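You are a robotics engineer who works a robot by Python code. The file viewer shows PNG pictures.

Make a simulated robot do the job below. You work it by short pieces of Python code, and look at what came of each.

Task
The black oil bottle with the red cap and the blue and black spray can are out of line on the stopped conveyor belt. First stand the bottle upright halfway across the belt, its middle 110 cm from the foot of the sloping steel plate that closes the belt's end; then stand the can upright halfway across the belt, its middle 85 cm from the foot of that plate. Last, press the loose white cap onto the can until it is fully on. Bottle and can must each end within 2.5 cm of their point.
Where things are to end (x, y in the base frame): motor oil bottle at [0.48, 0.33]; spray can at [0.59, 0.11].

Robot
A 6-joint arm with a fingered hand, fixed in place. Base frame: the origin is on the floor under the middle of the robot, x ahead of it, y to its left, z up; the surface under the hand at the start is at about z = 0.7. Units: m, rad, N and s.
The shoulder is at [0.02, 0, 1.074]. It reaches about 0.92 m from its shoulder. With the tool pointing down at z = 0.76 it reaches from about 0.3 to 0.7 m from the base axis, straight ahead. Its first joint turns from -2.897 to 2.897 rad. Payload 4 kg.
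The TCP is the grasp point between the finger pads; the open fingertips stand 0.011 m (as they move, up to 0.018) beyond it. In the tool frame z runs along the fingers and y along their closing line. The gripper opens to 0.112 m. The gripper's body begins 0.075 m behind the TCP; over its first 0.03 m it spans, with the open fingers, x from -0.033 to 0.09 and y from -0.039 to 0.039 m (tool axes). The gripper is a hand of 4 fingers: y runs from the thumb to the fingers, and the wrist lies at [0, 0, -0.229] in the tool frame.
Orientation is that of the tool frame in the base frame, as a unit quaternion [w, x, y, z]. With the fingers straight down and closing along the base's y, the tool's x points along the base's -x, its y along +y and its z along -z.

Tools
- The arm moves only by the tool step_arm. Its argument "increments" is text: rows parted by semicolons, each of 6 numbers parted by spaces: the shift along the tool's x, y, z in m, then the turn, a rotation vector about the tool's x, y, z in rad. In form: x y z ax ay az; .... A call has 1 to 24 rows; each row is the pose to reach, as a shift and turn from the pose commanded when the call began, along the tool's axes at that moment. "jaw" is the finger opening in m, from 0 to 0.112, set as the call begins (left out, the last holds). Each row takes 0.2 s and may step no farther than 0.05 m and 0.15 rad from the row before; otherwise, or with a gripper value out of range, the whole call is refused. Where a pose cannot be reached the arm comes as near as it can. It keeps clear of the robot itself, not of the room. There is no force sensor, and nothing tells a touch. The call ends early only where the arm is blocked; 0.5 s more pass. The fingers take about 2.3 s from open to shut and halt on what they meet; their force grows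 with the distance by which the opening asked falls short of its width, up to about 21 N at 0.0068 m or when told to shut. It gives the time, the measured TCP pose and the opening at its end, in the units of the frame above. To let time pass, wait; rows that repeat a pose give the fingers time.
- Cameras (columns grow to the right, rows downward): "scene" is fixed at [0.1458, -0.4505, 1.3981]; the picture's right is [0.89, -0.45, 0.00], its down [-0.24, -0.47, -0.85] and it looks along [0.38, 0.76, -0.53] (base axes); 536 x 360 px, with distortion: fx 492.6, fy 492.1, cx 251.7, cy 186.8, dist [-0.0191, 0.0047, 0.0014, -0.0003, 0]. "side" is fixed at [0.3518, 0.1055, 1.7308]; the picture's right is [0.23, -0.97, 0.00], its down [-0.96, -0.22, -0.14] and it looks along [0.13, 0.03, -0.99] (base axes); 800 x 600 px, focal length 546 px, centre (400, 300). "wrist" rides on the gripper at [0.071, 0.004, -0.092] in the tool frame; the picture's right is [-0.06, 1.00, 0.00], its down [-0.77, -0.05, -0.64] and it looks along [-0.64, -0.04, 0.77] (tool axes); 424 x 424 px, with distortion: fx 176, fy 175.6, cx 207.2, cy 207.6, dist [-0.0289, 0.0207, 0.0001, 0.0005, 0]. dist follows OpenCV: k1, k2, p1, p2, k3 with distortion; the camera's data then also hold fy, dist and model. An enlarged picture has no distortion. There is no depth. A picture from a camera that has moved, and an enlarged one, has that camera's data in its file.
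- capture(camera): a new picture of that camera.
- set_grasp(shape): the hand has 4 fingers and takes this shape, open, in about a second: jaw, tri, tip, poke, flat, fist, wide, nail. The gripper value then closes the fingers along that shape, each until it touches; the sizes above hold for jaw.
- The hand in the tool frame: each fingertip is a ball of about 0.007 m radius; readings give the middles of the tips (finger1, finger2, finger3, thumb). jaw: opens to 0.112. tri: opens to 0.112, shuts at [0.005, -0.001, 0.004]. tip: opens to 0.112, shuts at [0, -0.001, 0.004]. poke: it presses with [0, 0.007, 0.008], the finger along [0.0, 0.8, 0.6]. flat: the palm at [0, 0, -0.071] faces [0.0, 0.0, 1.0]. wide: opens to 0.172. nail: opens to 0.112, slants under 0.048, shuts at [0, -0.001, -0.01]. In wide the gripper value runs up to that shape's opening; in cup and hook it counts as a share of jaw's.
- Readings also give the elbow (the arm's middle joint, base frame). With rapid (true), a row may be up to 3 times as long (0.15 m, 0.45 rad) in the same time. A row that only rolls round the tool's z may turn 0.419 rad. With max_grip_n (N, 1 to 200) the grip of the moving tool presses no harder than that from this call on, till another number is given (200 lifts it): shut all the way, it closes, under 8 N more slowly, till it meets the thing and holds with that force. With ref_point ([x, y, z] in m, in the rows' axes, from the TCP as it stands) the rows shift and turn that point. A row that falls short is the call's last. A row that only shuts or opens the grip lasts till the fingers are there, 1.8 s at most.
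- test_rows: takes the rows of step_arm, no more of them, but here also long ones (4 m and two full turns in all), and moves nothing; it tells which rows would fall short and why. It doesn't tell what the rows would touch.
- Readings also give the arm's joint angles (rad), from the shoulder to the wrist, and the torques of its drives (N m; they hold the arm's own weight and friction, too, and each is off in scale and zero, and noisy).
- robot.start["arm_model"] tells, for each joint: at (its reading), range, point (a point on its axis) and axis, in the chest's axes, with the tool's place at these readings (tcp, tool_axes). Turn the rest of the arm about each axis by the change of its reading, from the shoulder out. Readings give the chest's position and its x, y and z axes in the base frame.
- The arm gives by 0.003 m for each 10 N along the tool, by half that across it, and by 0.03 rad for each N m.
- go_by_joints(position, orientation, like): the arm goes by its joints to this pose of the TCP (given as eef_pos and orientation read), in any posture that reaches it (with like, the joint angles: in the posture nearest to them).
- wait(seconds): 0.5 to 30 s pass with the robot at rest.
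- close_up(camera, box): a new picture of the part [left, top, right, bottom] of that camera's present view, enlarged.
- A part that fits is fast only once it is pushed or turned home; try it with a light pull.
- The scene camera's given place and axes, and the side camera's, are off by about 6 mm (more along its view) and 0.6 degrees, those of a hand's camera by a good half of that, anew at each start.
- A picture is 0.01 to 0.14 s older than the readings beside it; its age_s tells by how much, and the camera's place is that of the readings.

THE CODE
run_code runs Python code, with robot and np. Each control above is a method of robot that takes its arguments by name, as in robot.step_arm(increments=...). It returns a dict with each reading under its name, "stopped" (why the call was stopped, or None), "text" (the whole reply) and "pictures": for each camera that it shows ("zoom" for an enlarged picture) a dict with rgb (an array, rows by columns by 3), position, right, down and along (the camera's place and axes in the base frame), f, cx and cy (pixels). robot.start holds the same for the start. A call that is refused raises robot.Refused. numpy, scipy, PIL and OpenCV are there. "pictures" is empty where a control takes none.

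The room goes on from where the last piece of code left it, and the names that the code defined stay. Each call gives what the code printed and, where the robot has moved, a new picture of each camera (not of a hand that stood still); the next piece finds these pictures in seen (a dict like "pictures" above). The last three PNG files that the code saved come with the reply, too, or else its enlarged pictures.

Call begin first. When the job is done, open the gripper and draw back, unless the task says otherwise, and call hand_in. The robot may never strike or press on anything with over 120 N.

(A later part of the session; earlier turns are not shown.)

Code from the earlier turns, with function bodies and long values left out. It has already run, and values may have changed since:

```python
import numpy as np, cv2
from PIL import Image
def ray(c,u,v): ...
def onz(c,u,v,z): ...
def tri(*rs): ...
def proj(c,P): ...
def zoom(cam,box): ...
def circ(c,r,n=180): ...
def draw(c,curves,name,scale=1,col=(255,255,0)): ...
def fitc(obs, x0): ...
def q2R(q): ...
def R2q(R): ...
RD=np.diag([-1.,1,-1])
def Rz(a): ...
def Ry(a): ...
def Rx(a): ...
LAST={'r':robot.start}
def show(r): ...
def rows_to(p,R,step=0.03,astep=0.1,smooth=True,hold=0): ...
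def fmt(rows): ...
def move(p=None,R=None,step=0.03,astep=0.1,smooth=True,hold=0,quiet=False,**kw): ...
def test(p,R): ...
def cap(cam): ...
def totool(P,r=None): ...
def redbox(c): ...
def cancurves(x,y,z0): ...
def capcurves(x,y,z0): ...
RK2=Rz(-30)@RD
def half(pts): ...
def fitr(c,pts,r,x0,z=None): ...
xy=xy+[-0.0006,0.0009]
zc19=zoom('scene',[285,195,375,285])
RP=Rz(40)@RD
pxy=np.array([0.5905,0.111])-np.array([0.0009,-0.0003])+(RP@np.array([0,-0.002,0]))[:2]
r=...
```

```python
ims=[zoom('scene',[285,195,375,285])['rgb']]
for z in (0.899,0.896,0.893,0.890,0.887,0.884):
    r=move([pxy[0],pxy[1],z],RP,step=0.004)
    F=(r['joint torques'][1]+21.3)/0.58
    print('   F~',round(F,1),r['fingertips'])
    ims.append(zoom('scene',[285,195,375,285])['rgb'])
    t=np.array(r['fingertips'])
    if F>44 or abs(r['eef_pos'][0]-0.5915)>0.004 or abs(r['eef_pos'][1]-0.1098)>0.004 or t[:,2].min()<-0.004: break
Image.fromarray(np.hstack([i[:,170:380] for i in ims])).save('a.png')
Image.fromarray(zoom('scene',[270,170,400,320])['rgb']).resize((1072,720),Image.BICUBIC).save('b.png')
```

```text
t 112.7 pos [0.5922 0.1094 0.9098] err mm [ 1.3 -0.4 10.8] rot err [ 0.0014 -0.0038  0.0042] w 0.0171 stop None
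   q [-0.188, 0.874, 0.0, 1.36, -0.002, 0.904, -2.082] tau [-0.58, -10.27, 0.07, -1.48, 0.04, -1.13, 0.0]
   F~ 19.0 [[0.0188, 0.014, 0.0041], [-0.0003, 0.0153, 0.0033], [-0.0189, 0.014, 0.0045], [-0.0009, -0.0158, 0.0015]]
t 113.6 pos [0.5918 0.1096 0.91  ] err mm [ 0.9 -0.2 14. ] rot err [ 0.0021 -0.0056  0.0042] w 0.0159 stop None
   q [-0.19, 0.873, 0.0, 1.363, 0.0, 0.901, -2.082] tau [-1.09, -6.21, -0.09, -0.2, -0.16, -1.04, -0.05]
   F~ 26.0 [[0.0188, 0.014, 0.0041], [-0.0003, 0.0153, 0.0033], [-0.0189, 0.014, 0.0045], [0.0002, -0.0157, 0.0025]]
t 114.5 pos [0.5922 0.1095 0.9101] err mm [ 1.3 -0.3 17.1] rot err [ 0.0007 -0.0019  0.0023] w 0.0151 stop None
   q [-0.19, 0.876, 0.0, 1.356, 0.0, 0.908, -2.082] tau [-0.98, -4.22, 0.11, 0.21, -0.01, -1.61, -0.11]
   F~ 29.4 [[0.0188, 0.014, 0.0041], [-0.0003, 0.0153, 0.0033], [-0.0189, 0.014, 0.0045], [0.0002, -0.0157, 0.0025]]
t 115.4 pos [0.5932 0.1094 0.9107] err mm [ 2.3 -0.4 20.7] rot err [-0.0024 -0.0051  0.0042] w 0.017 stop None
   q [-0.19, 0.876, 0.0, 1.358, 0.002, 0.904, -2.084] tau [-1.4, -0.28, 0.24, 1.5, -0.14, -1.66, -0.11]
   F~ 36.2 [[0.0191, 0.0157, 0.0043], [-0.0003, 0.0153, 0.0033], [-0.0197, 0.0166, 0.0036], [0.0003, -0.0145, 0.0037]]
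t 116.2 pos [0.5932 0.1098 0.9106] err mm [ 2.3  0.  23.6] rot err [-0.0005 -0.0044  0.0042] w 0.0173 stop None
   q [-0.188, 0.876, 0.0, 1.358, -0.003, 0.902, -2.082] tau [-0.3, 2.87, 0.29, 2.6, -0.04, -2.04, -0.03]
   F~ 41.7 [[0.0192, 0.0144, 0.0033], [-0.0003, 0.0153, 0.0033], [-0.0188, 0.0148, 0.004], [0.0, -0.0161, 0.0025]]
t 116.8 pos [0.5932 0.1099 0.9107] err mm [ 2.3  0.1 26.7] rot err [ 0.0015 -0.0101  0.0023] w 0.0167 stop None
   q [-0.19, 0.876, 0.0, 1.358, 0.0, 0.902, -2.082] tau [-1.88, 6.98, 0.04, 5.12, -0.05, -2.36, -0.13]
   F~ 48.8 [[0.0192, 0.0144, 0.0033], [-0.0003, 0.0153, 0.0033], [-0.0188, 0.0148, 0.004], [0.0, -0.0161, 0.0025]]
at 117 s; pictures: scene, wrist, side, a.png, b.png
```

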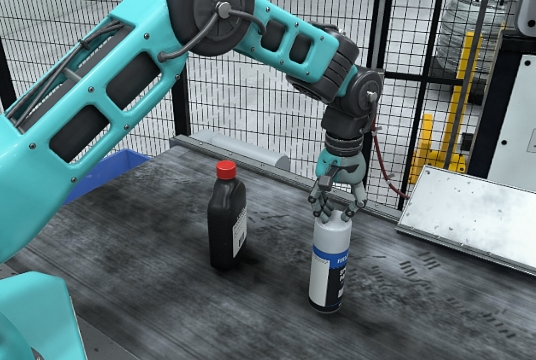

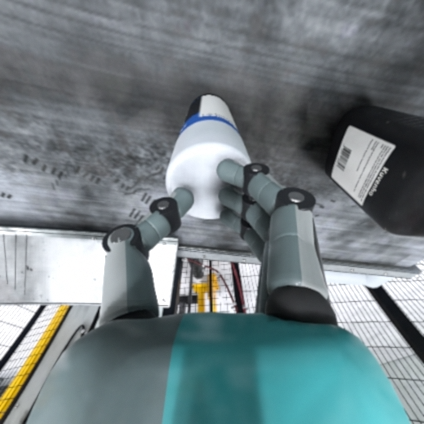

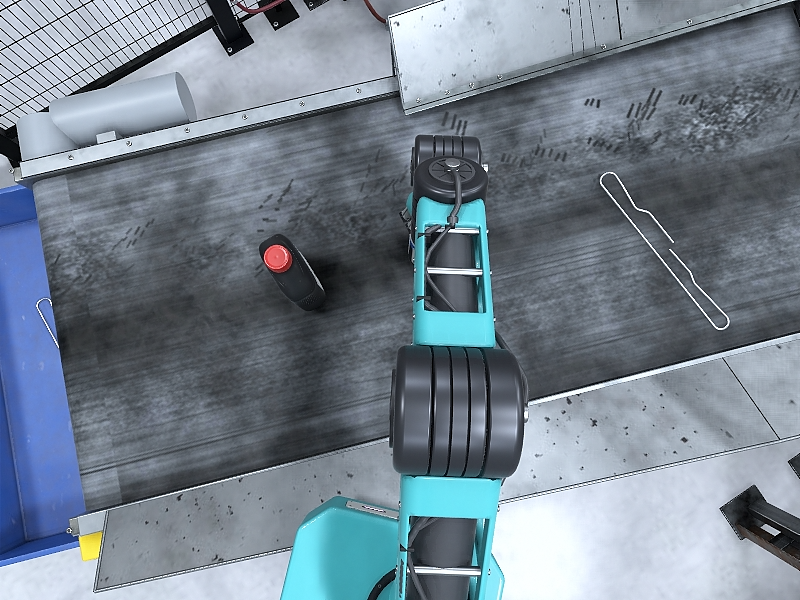

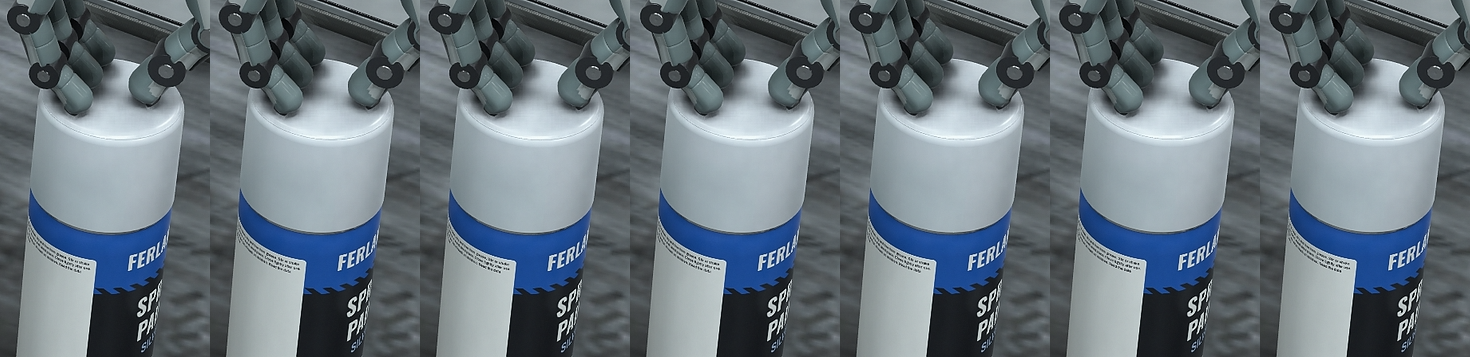

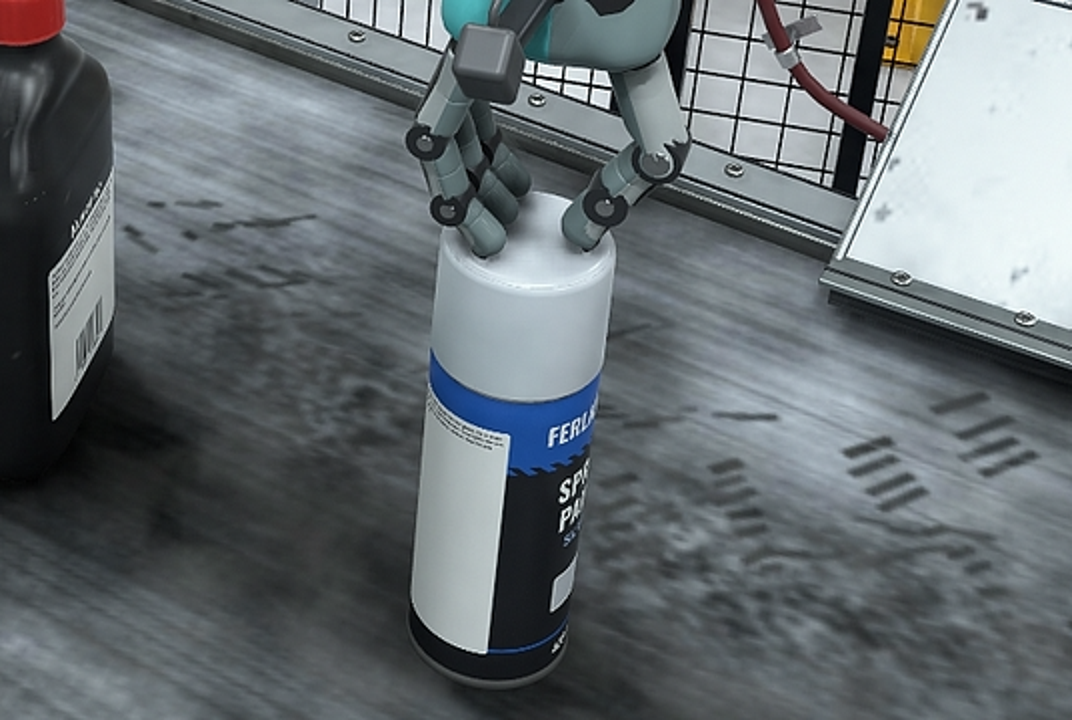

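```python
r=move([pxy[0],pxy[1],0.912],RP,step=0.008)
r=move([pxy[0],pxy[1],0.95],RP,step=0.015)
zc20=zoom('scene',[285,195,375,285])
r=move(jaw=0.112,hold=2)
r=move([0.5895,0.1115,0.95],RK2,astep=0.14)
r=move([0.5895,0.1115,0.872],RK2,step=0.015)
zw21=zoom('wrist',[90,70,330,310])
draw(zw21,[circ([0.5905,0.111,z],0.033) for z in (0.699,0.845,0.892)],'b.png',2)
Image.fromarray(np.hstack([zc19['rgb'][:,150:400],zc20['rgb'][:,150:400]])).resize((1000,714),Image.BICUBIC).save('a.png')
```

```text
t 118.5 pos [0.5905 0.1096 0.9139] err mm [-0.4 -0.2  1.9] rot err [ 0.0007 -0.0019  0.0042] w 0.0168 stop None
   q [-0.192, 0.867, 0.0, 1.36, 0.003, 0.913, -2.082] tau [-0.88, -21.93, 0.13, -5.36, 0.07, -0.07, -0.09]
t 119.7 pos [0.5925 0.1095 0.9516] err mm [ 1.6 -0.3  1.6] rot err [-0.0031 -0.0032  0.0023] w 0.0162 stop None
   q [-0.19, 0.817, 0.0, 1.323, 0.003, 0.998, -2.084] tau [-0.75, -21.65, 0.16, -6.32, -0.04, 0.04, -0.08]
t 122.1 pos [0.5925 0.1095 0.9515] err mm [ 1.6 -0.3  1.5] rot err [-0.0031 -0.0032  0.0023] w 0.1108 stop None
   q [-0.19, 0.819, 0.0, 1.323, 0.003, 0.998, -2.084] tau [-0.95, -21.27, 0.08, -6.42, 0.02, 0.01, -0.07]
t 125.4 pos [0.5905 0.111  0.9503] err mm [ 1.  -0.5  0.3] rot err [-0.0063 -0.0004  0.0016] w 0.1108 stop None
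   q [-0.195, 0.817, 0.0, 1.328, 0.009, 0.998, -0.859] tau [-0.66, -20.26, 0.13, -6.79, -0.1, -0.02, -0.15]
t 127.2 pos [0.5891 0.1118 0.8726] err mm [-0.4  0.3  0.6] rot err [-0.0039  0.001   0.0016] w 0.1108 stop None
   q [-0.197, 0.929, 0.0, 1.382, 0.007, 0.834, -0.857] tau [-0.54, -22.3, -0.38, -5.13, -0.05, -0.09, -0.12]
at 127 s; pictures: scene, wrist, side, b.png, a.png
```

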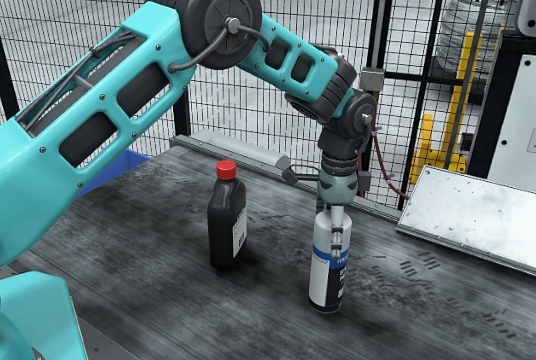

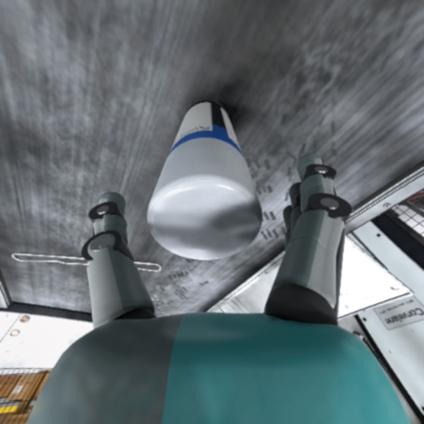

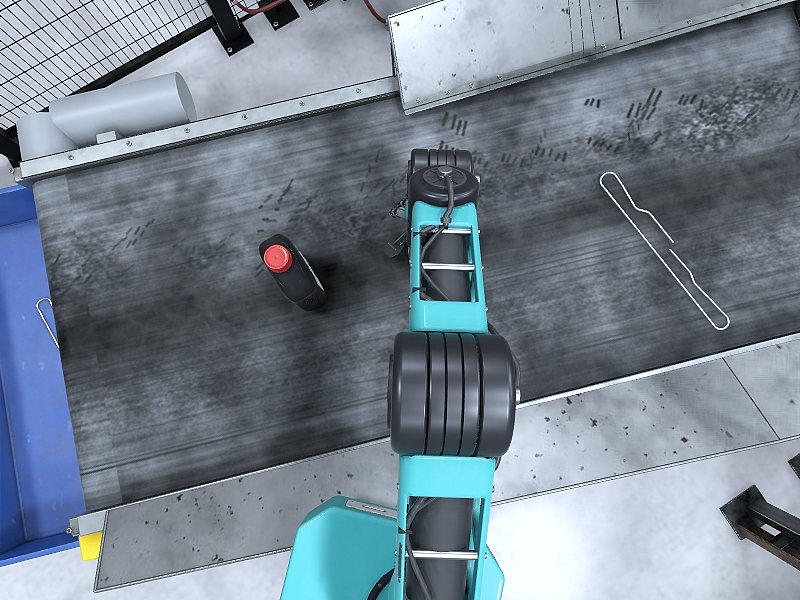

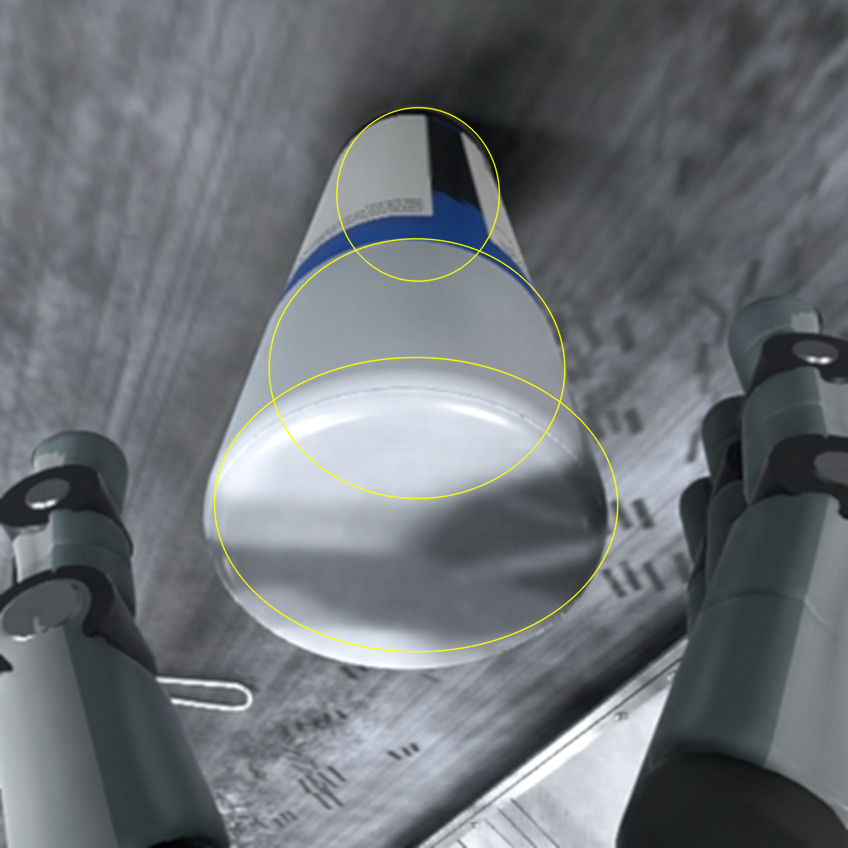

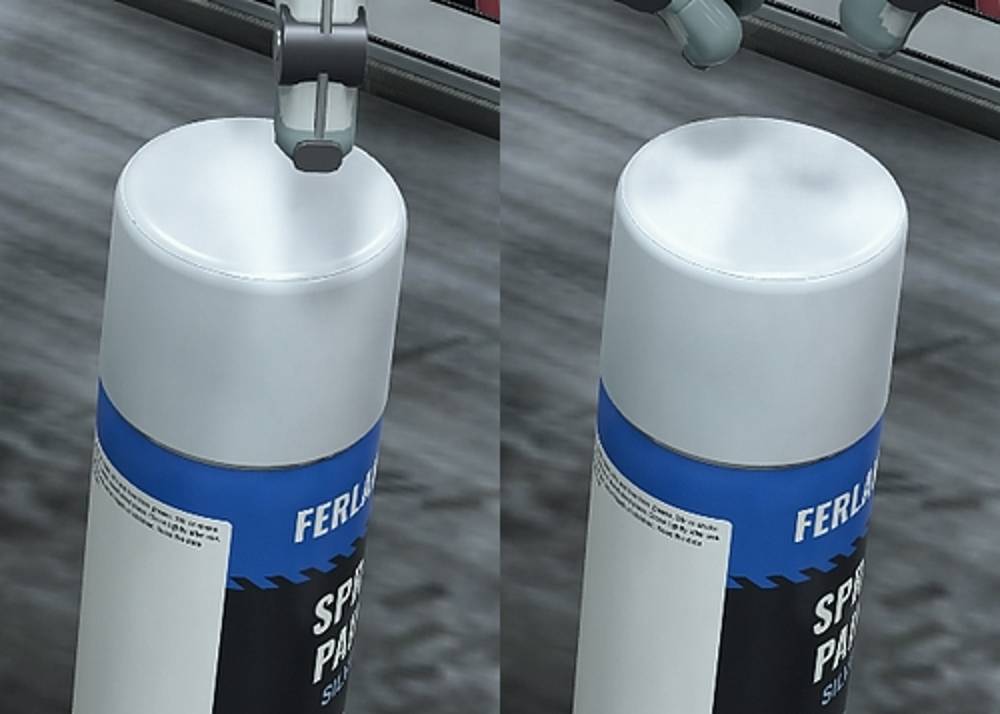

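```python
r=move(jaw=0.076,hold=1)
r=move(jaw=0.0,hold=3,max_grip_n=7)
r=robot.wait(seconds=0.6)
r=move(jaw=0.0,hold=1,max_grip_n=12);print(r['fingertips'])
i0=zoom('scene',[270,200,390,320])['rgb']
r=move([0.5895,0.1115,0.879],RK2,step=0.002)
i1=zoom('scene',[270,200,390,320])['rgb']
Image.fromarray(np.hstack([i0[:,160:370],i1[:,160:370]])).resize((1050,893),Image.BICUBIC).save('a.png')
```

```text
t 129.0 pos [0.589  0.1118 0.8729] err mm [-0.5  0.3  0.9] rot err [-0.0039  0.001   0.0016] w 0.0734 stop None
   q [-0.197, 0.927, 0.0, 1.382, 0.007, 0.834, -0.857] tau [-0.8, -22.43, 0.59, -5.24, 0.02, 0.04, -0.11]
t 130.9 pos [0.5891 0.1119 0.8727] err mm [-0.4  0.4  0.7] rot err [-0.0039  0.001   0.0016] w 0.0579 stop None
   q [-0.197, 0.929, 0.0, 1.382, 0.007, 0.833, -0.857] tau [-0.8, -21.79, -0.26, -5.22, 0.19, 0.19, -0.16]
t 132.1 pos [0.5892 0.1121 0.8728] err mm [-0.3  0.6  0.8] rot err [-0.0039  0.001   0.0016] w 0.0562 stop None
   q [-0.197, 0.929, 0.0, 1.382, 0.007, 0.833, -0.855] tau [0.21, -22.46, -0.3, -4.86, 0.08, 0.18, -0.06]
[[0.0192, 0.0308, 0.0042], [0.0, 0.0363, 0.0048], [-0.0195, 0.0298, 0.0052], [-0.0003, -0.0399, 0.0037]]
t 133.6 pos [0.5904 0.1117 0.8773] err mm [ 0.9  0.2 -1.7] rot err [-0.0039  0.001   0.0016] w 0.056 stop None
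   q [-0.195, 0.922, 0.0, 1.379, 0.007, 0.845, -0.859] tau [-0.81, -23.73, -0.02, -6.59, 0.08, 0.07, -0.11]
at 134 s; pictures: scene, wrist, side, a.png
```

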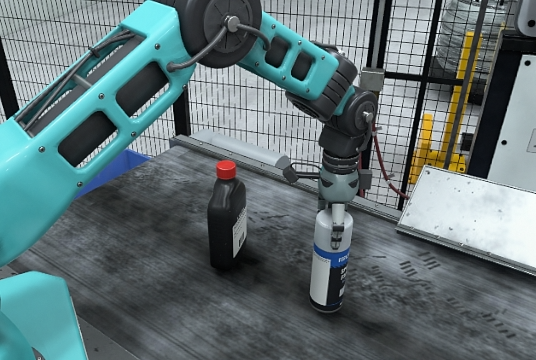

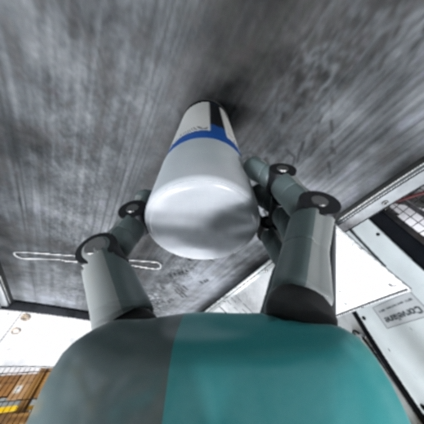

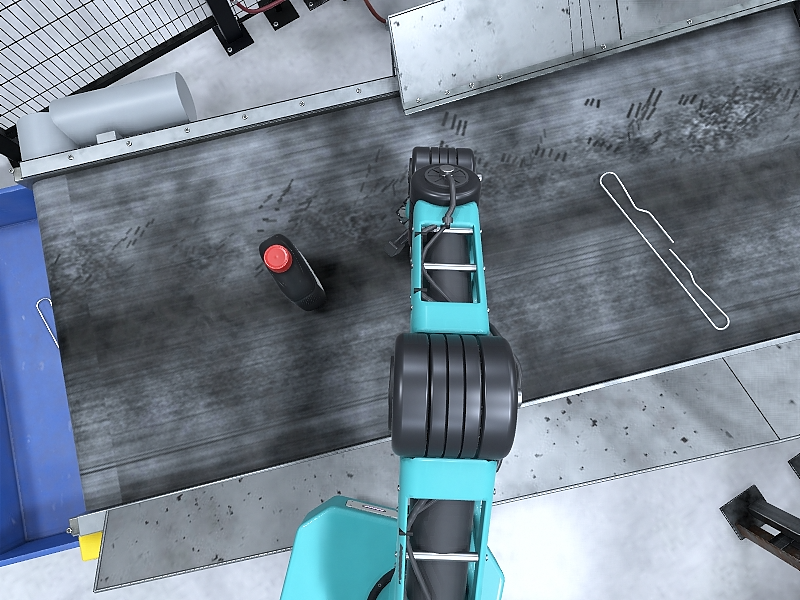

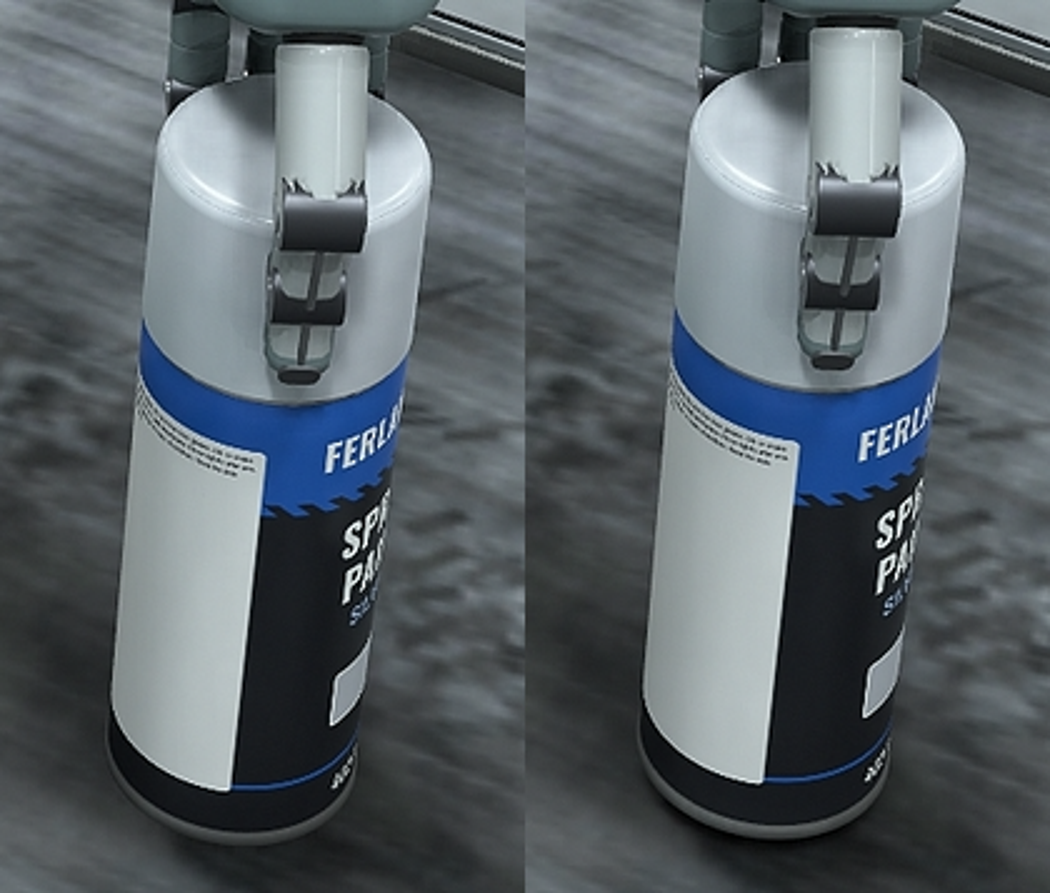

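```python
r=move([0.5893,0.1113,0.8695],RK2,step=0.002)
r=move(jaw=0.078,hold=2,max_grip_n=200)
r=move(jaw=0.112,hold=1)
r=move([0.5893,0.1113,1.0],RK2,step=0.025)
r=move([0.45,-0.17,1.10],Rz(-20)@RD,step=0.04)
r=robot.wait(seconds=2.0)
a=zoom('side',[380,200,480,300]);b=zoom('scene',[270,200,390,320]);c=zoom('side',[230,220,350,330]);d=zoom('scene',[180,150,280,280])
zf=(a,b,c,d)
print('bottle',tri(ray(c,*redbox(c)[1]),ray(d,*redbox(d)[1])))
draw(a,[circ([0.59,0.11,z],0.033) for z in (0.69,0.8845)],'a.png')
draw(b,[circ([0.59,0.11,z],0.033) for z in (0.69,0.836,0.8845)],'b.png',2)
```

```text
t 135.3 pos [0.5899 0.1118 0.8731] err mm [0.6 0.5 3.6] rot err [-0.0039  0.001   0.0016] w 0.056 stop None
   q [-0.195, 0.93, 0.0, 1.379, 0.007, 0.834, -0.859] tau [-0.9, -20.25, 0.29, -5.22, 0.15, -0.24, -0.1]
t 137.1 pos [0.5903 0.1114 0.8705] err mm [1.  0.1 1. ] rot err [-0.0039  0.001   0.0016] w 0.0769 stop None
   q [-0.195, 0.934, 0.0, 1.379, 0.007, 0.833, -0.859] tau [-0.53, -22.41, 0.33, -5.45, -0.03, 0.06, -0.1]
t 138.3 pos [0.5903 0.1114 0.8705] err mm [1.  0.1 1. ] rot err [-0.0039  0.001   0.0016] w 0.1124 stop None
   q [-0.195, 0.934, 0.0, 1.379, 0.007, 0.833, -0.859] tau [-0.66, -21.72, 0.37, -5.34, -0.01, -0.05, -0.11]
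t 140.4 pos [0.591  0.1127 1.0016] err mm [1.7 1.4 1.6] rot err [-0.0039  0.001   0.0016] w 0.1124 stop None
   q [-0.197, 0.759, 0.0, 1.269, 0.01, 1.115, -0.86] tau [-0.68, -21.14, 0.22, -6.88, 0.04, 0.1, -0.11]
t 143.4 pos [ 0.4488 -0.169   1.1035] err mm [-1.2  1.   3.5] rot err [-0.0023 -0.0016 -0.0026] w 0.1124 stop None
   q [0.374, 0.36, 0.0, 1.644, 0.005, 1.136, -1.597] tau [-0.74, -15.25, -0.1, -5.46, 0.02, -0.07, -0.15]
bottle (array([0.48278233, 0.32794896, 0.90679592]), [0.0002715456922868711, 0.0002715456922869493])
at 145 s; pictures: scene, wrist, side, a.png, b.png
```

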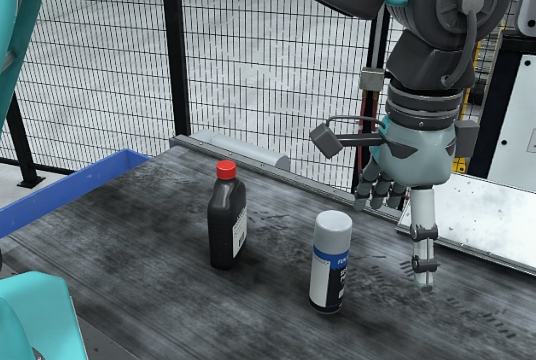

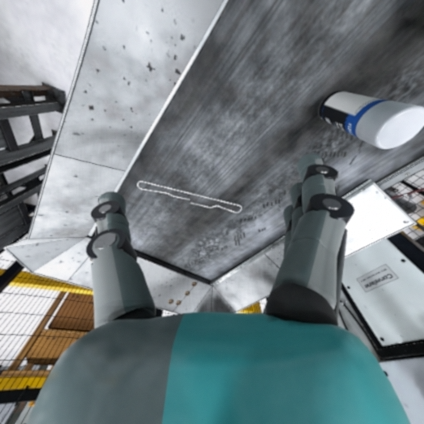

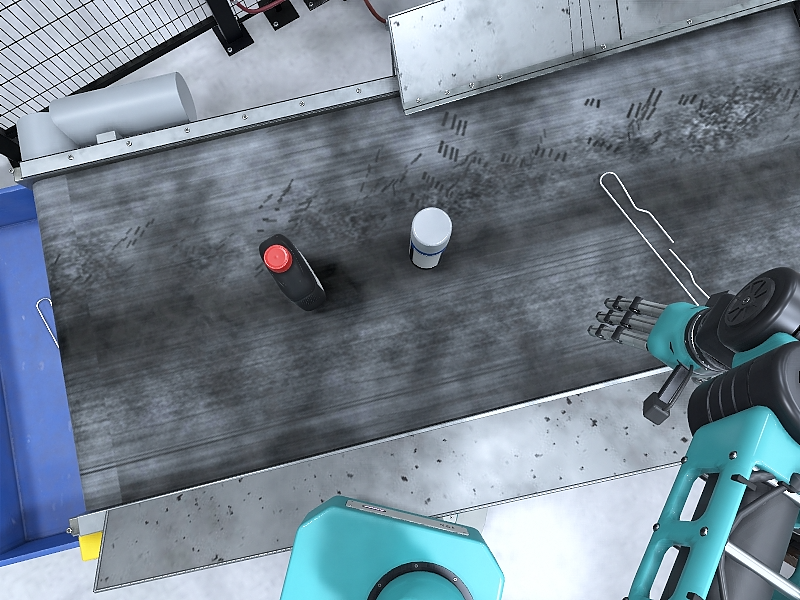

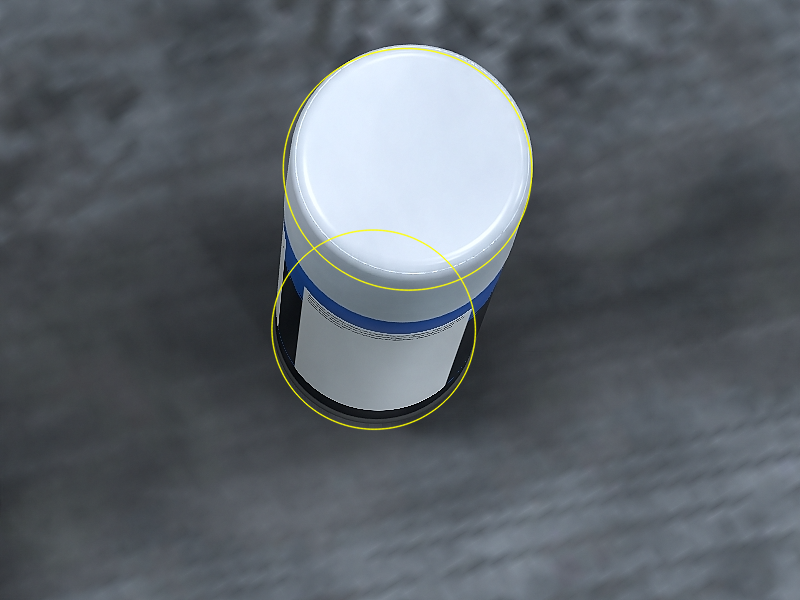

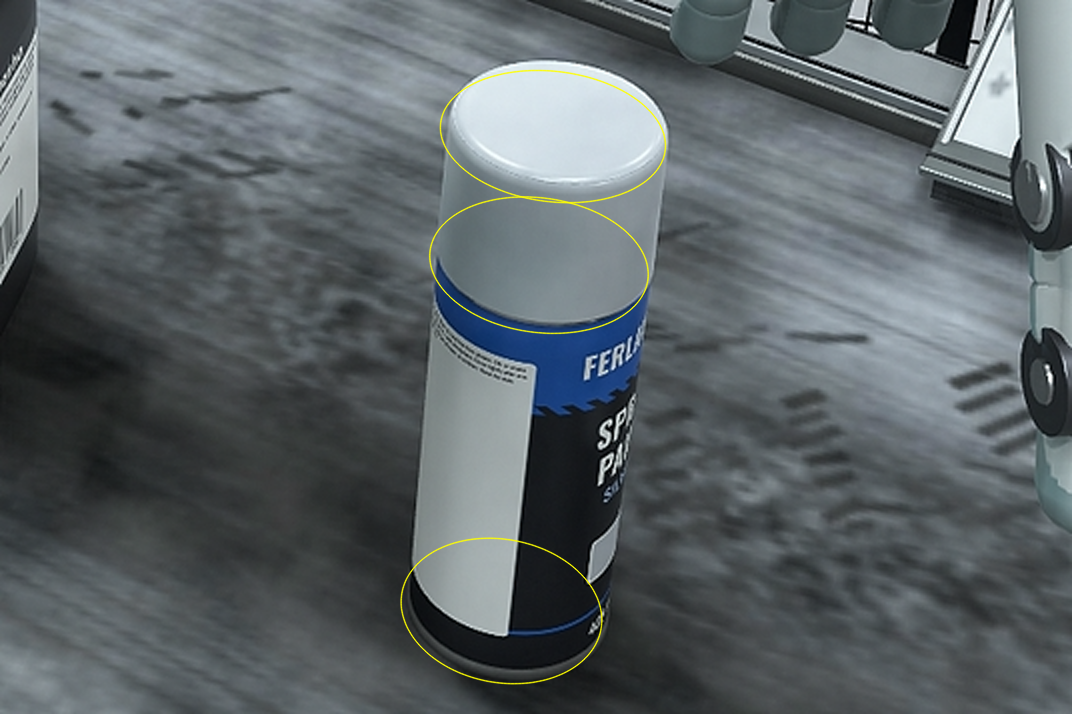

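Request:
hand_in()

```text
Handed in.
```

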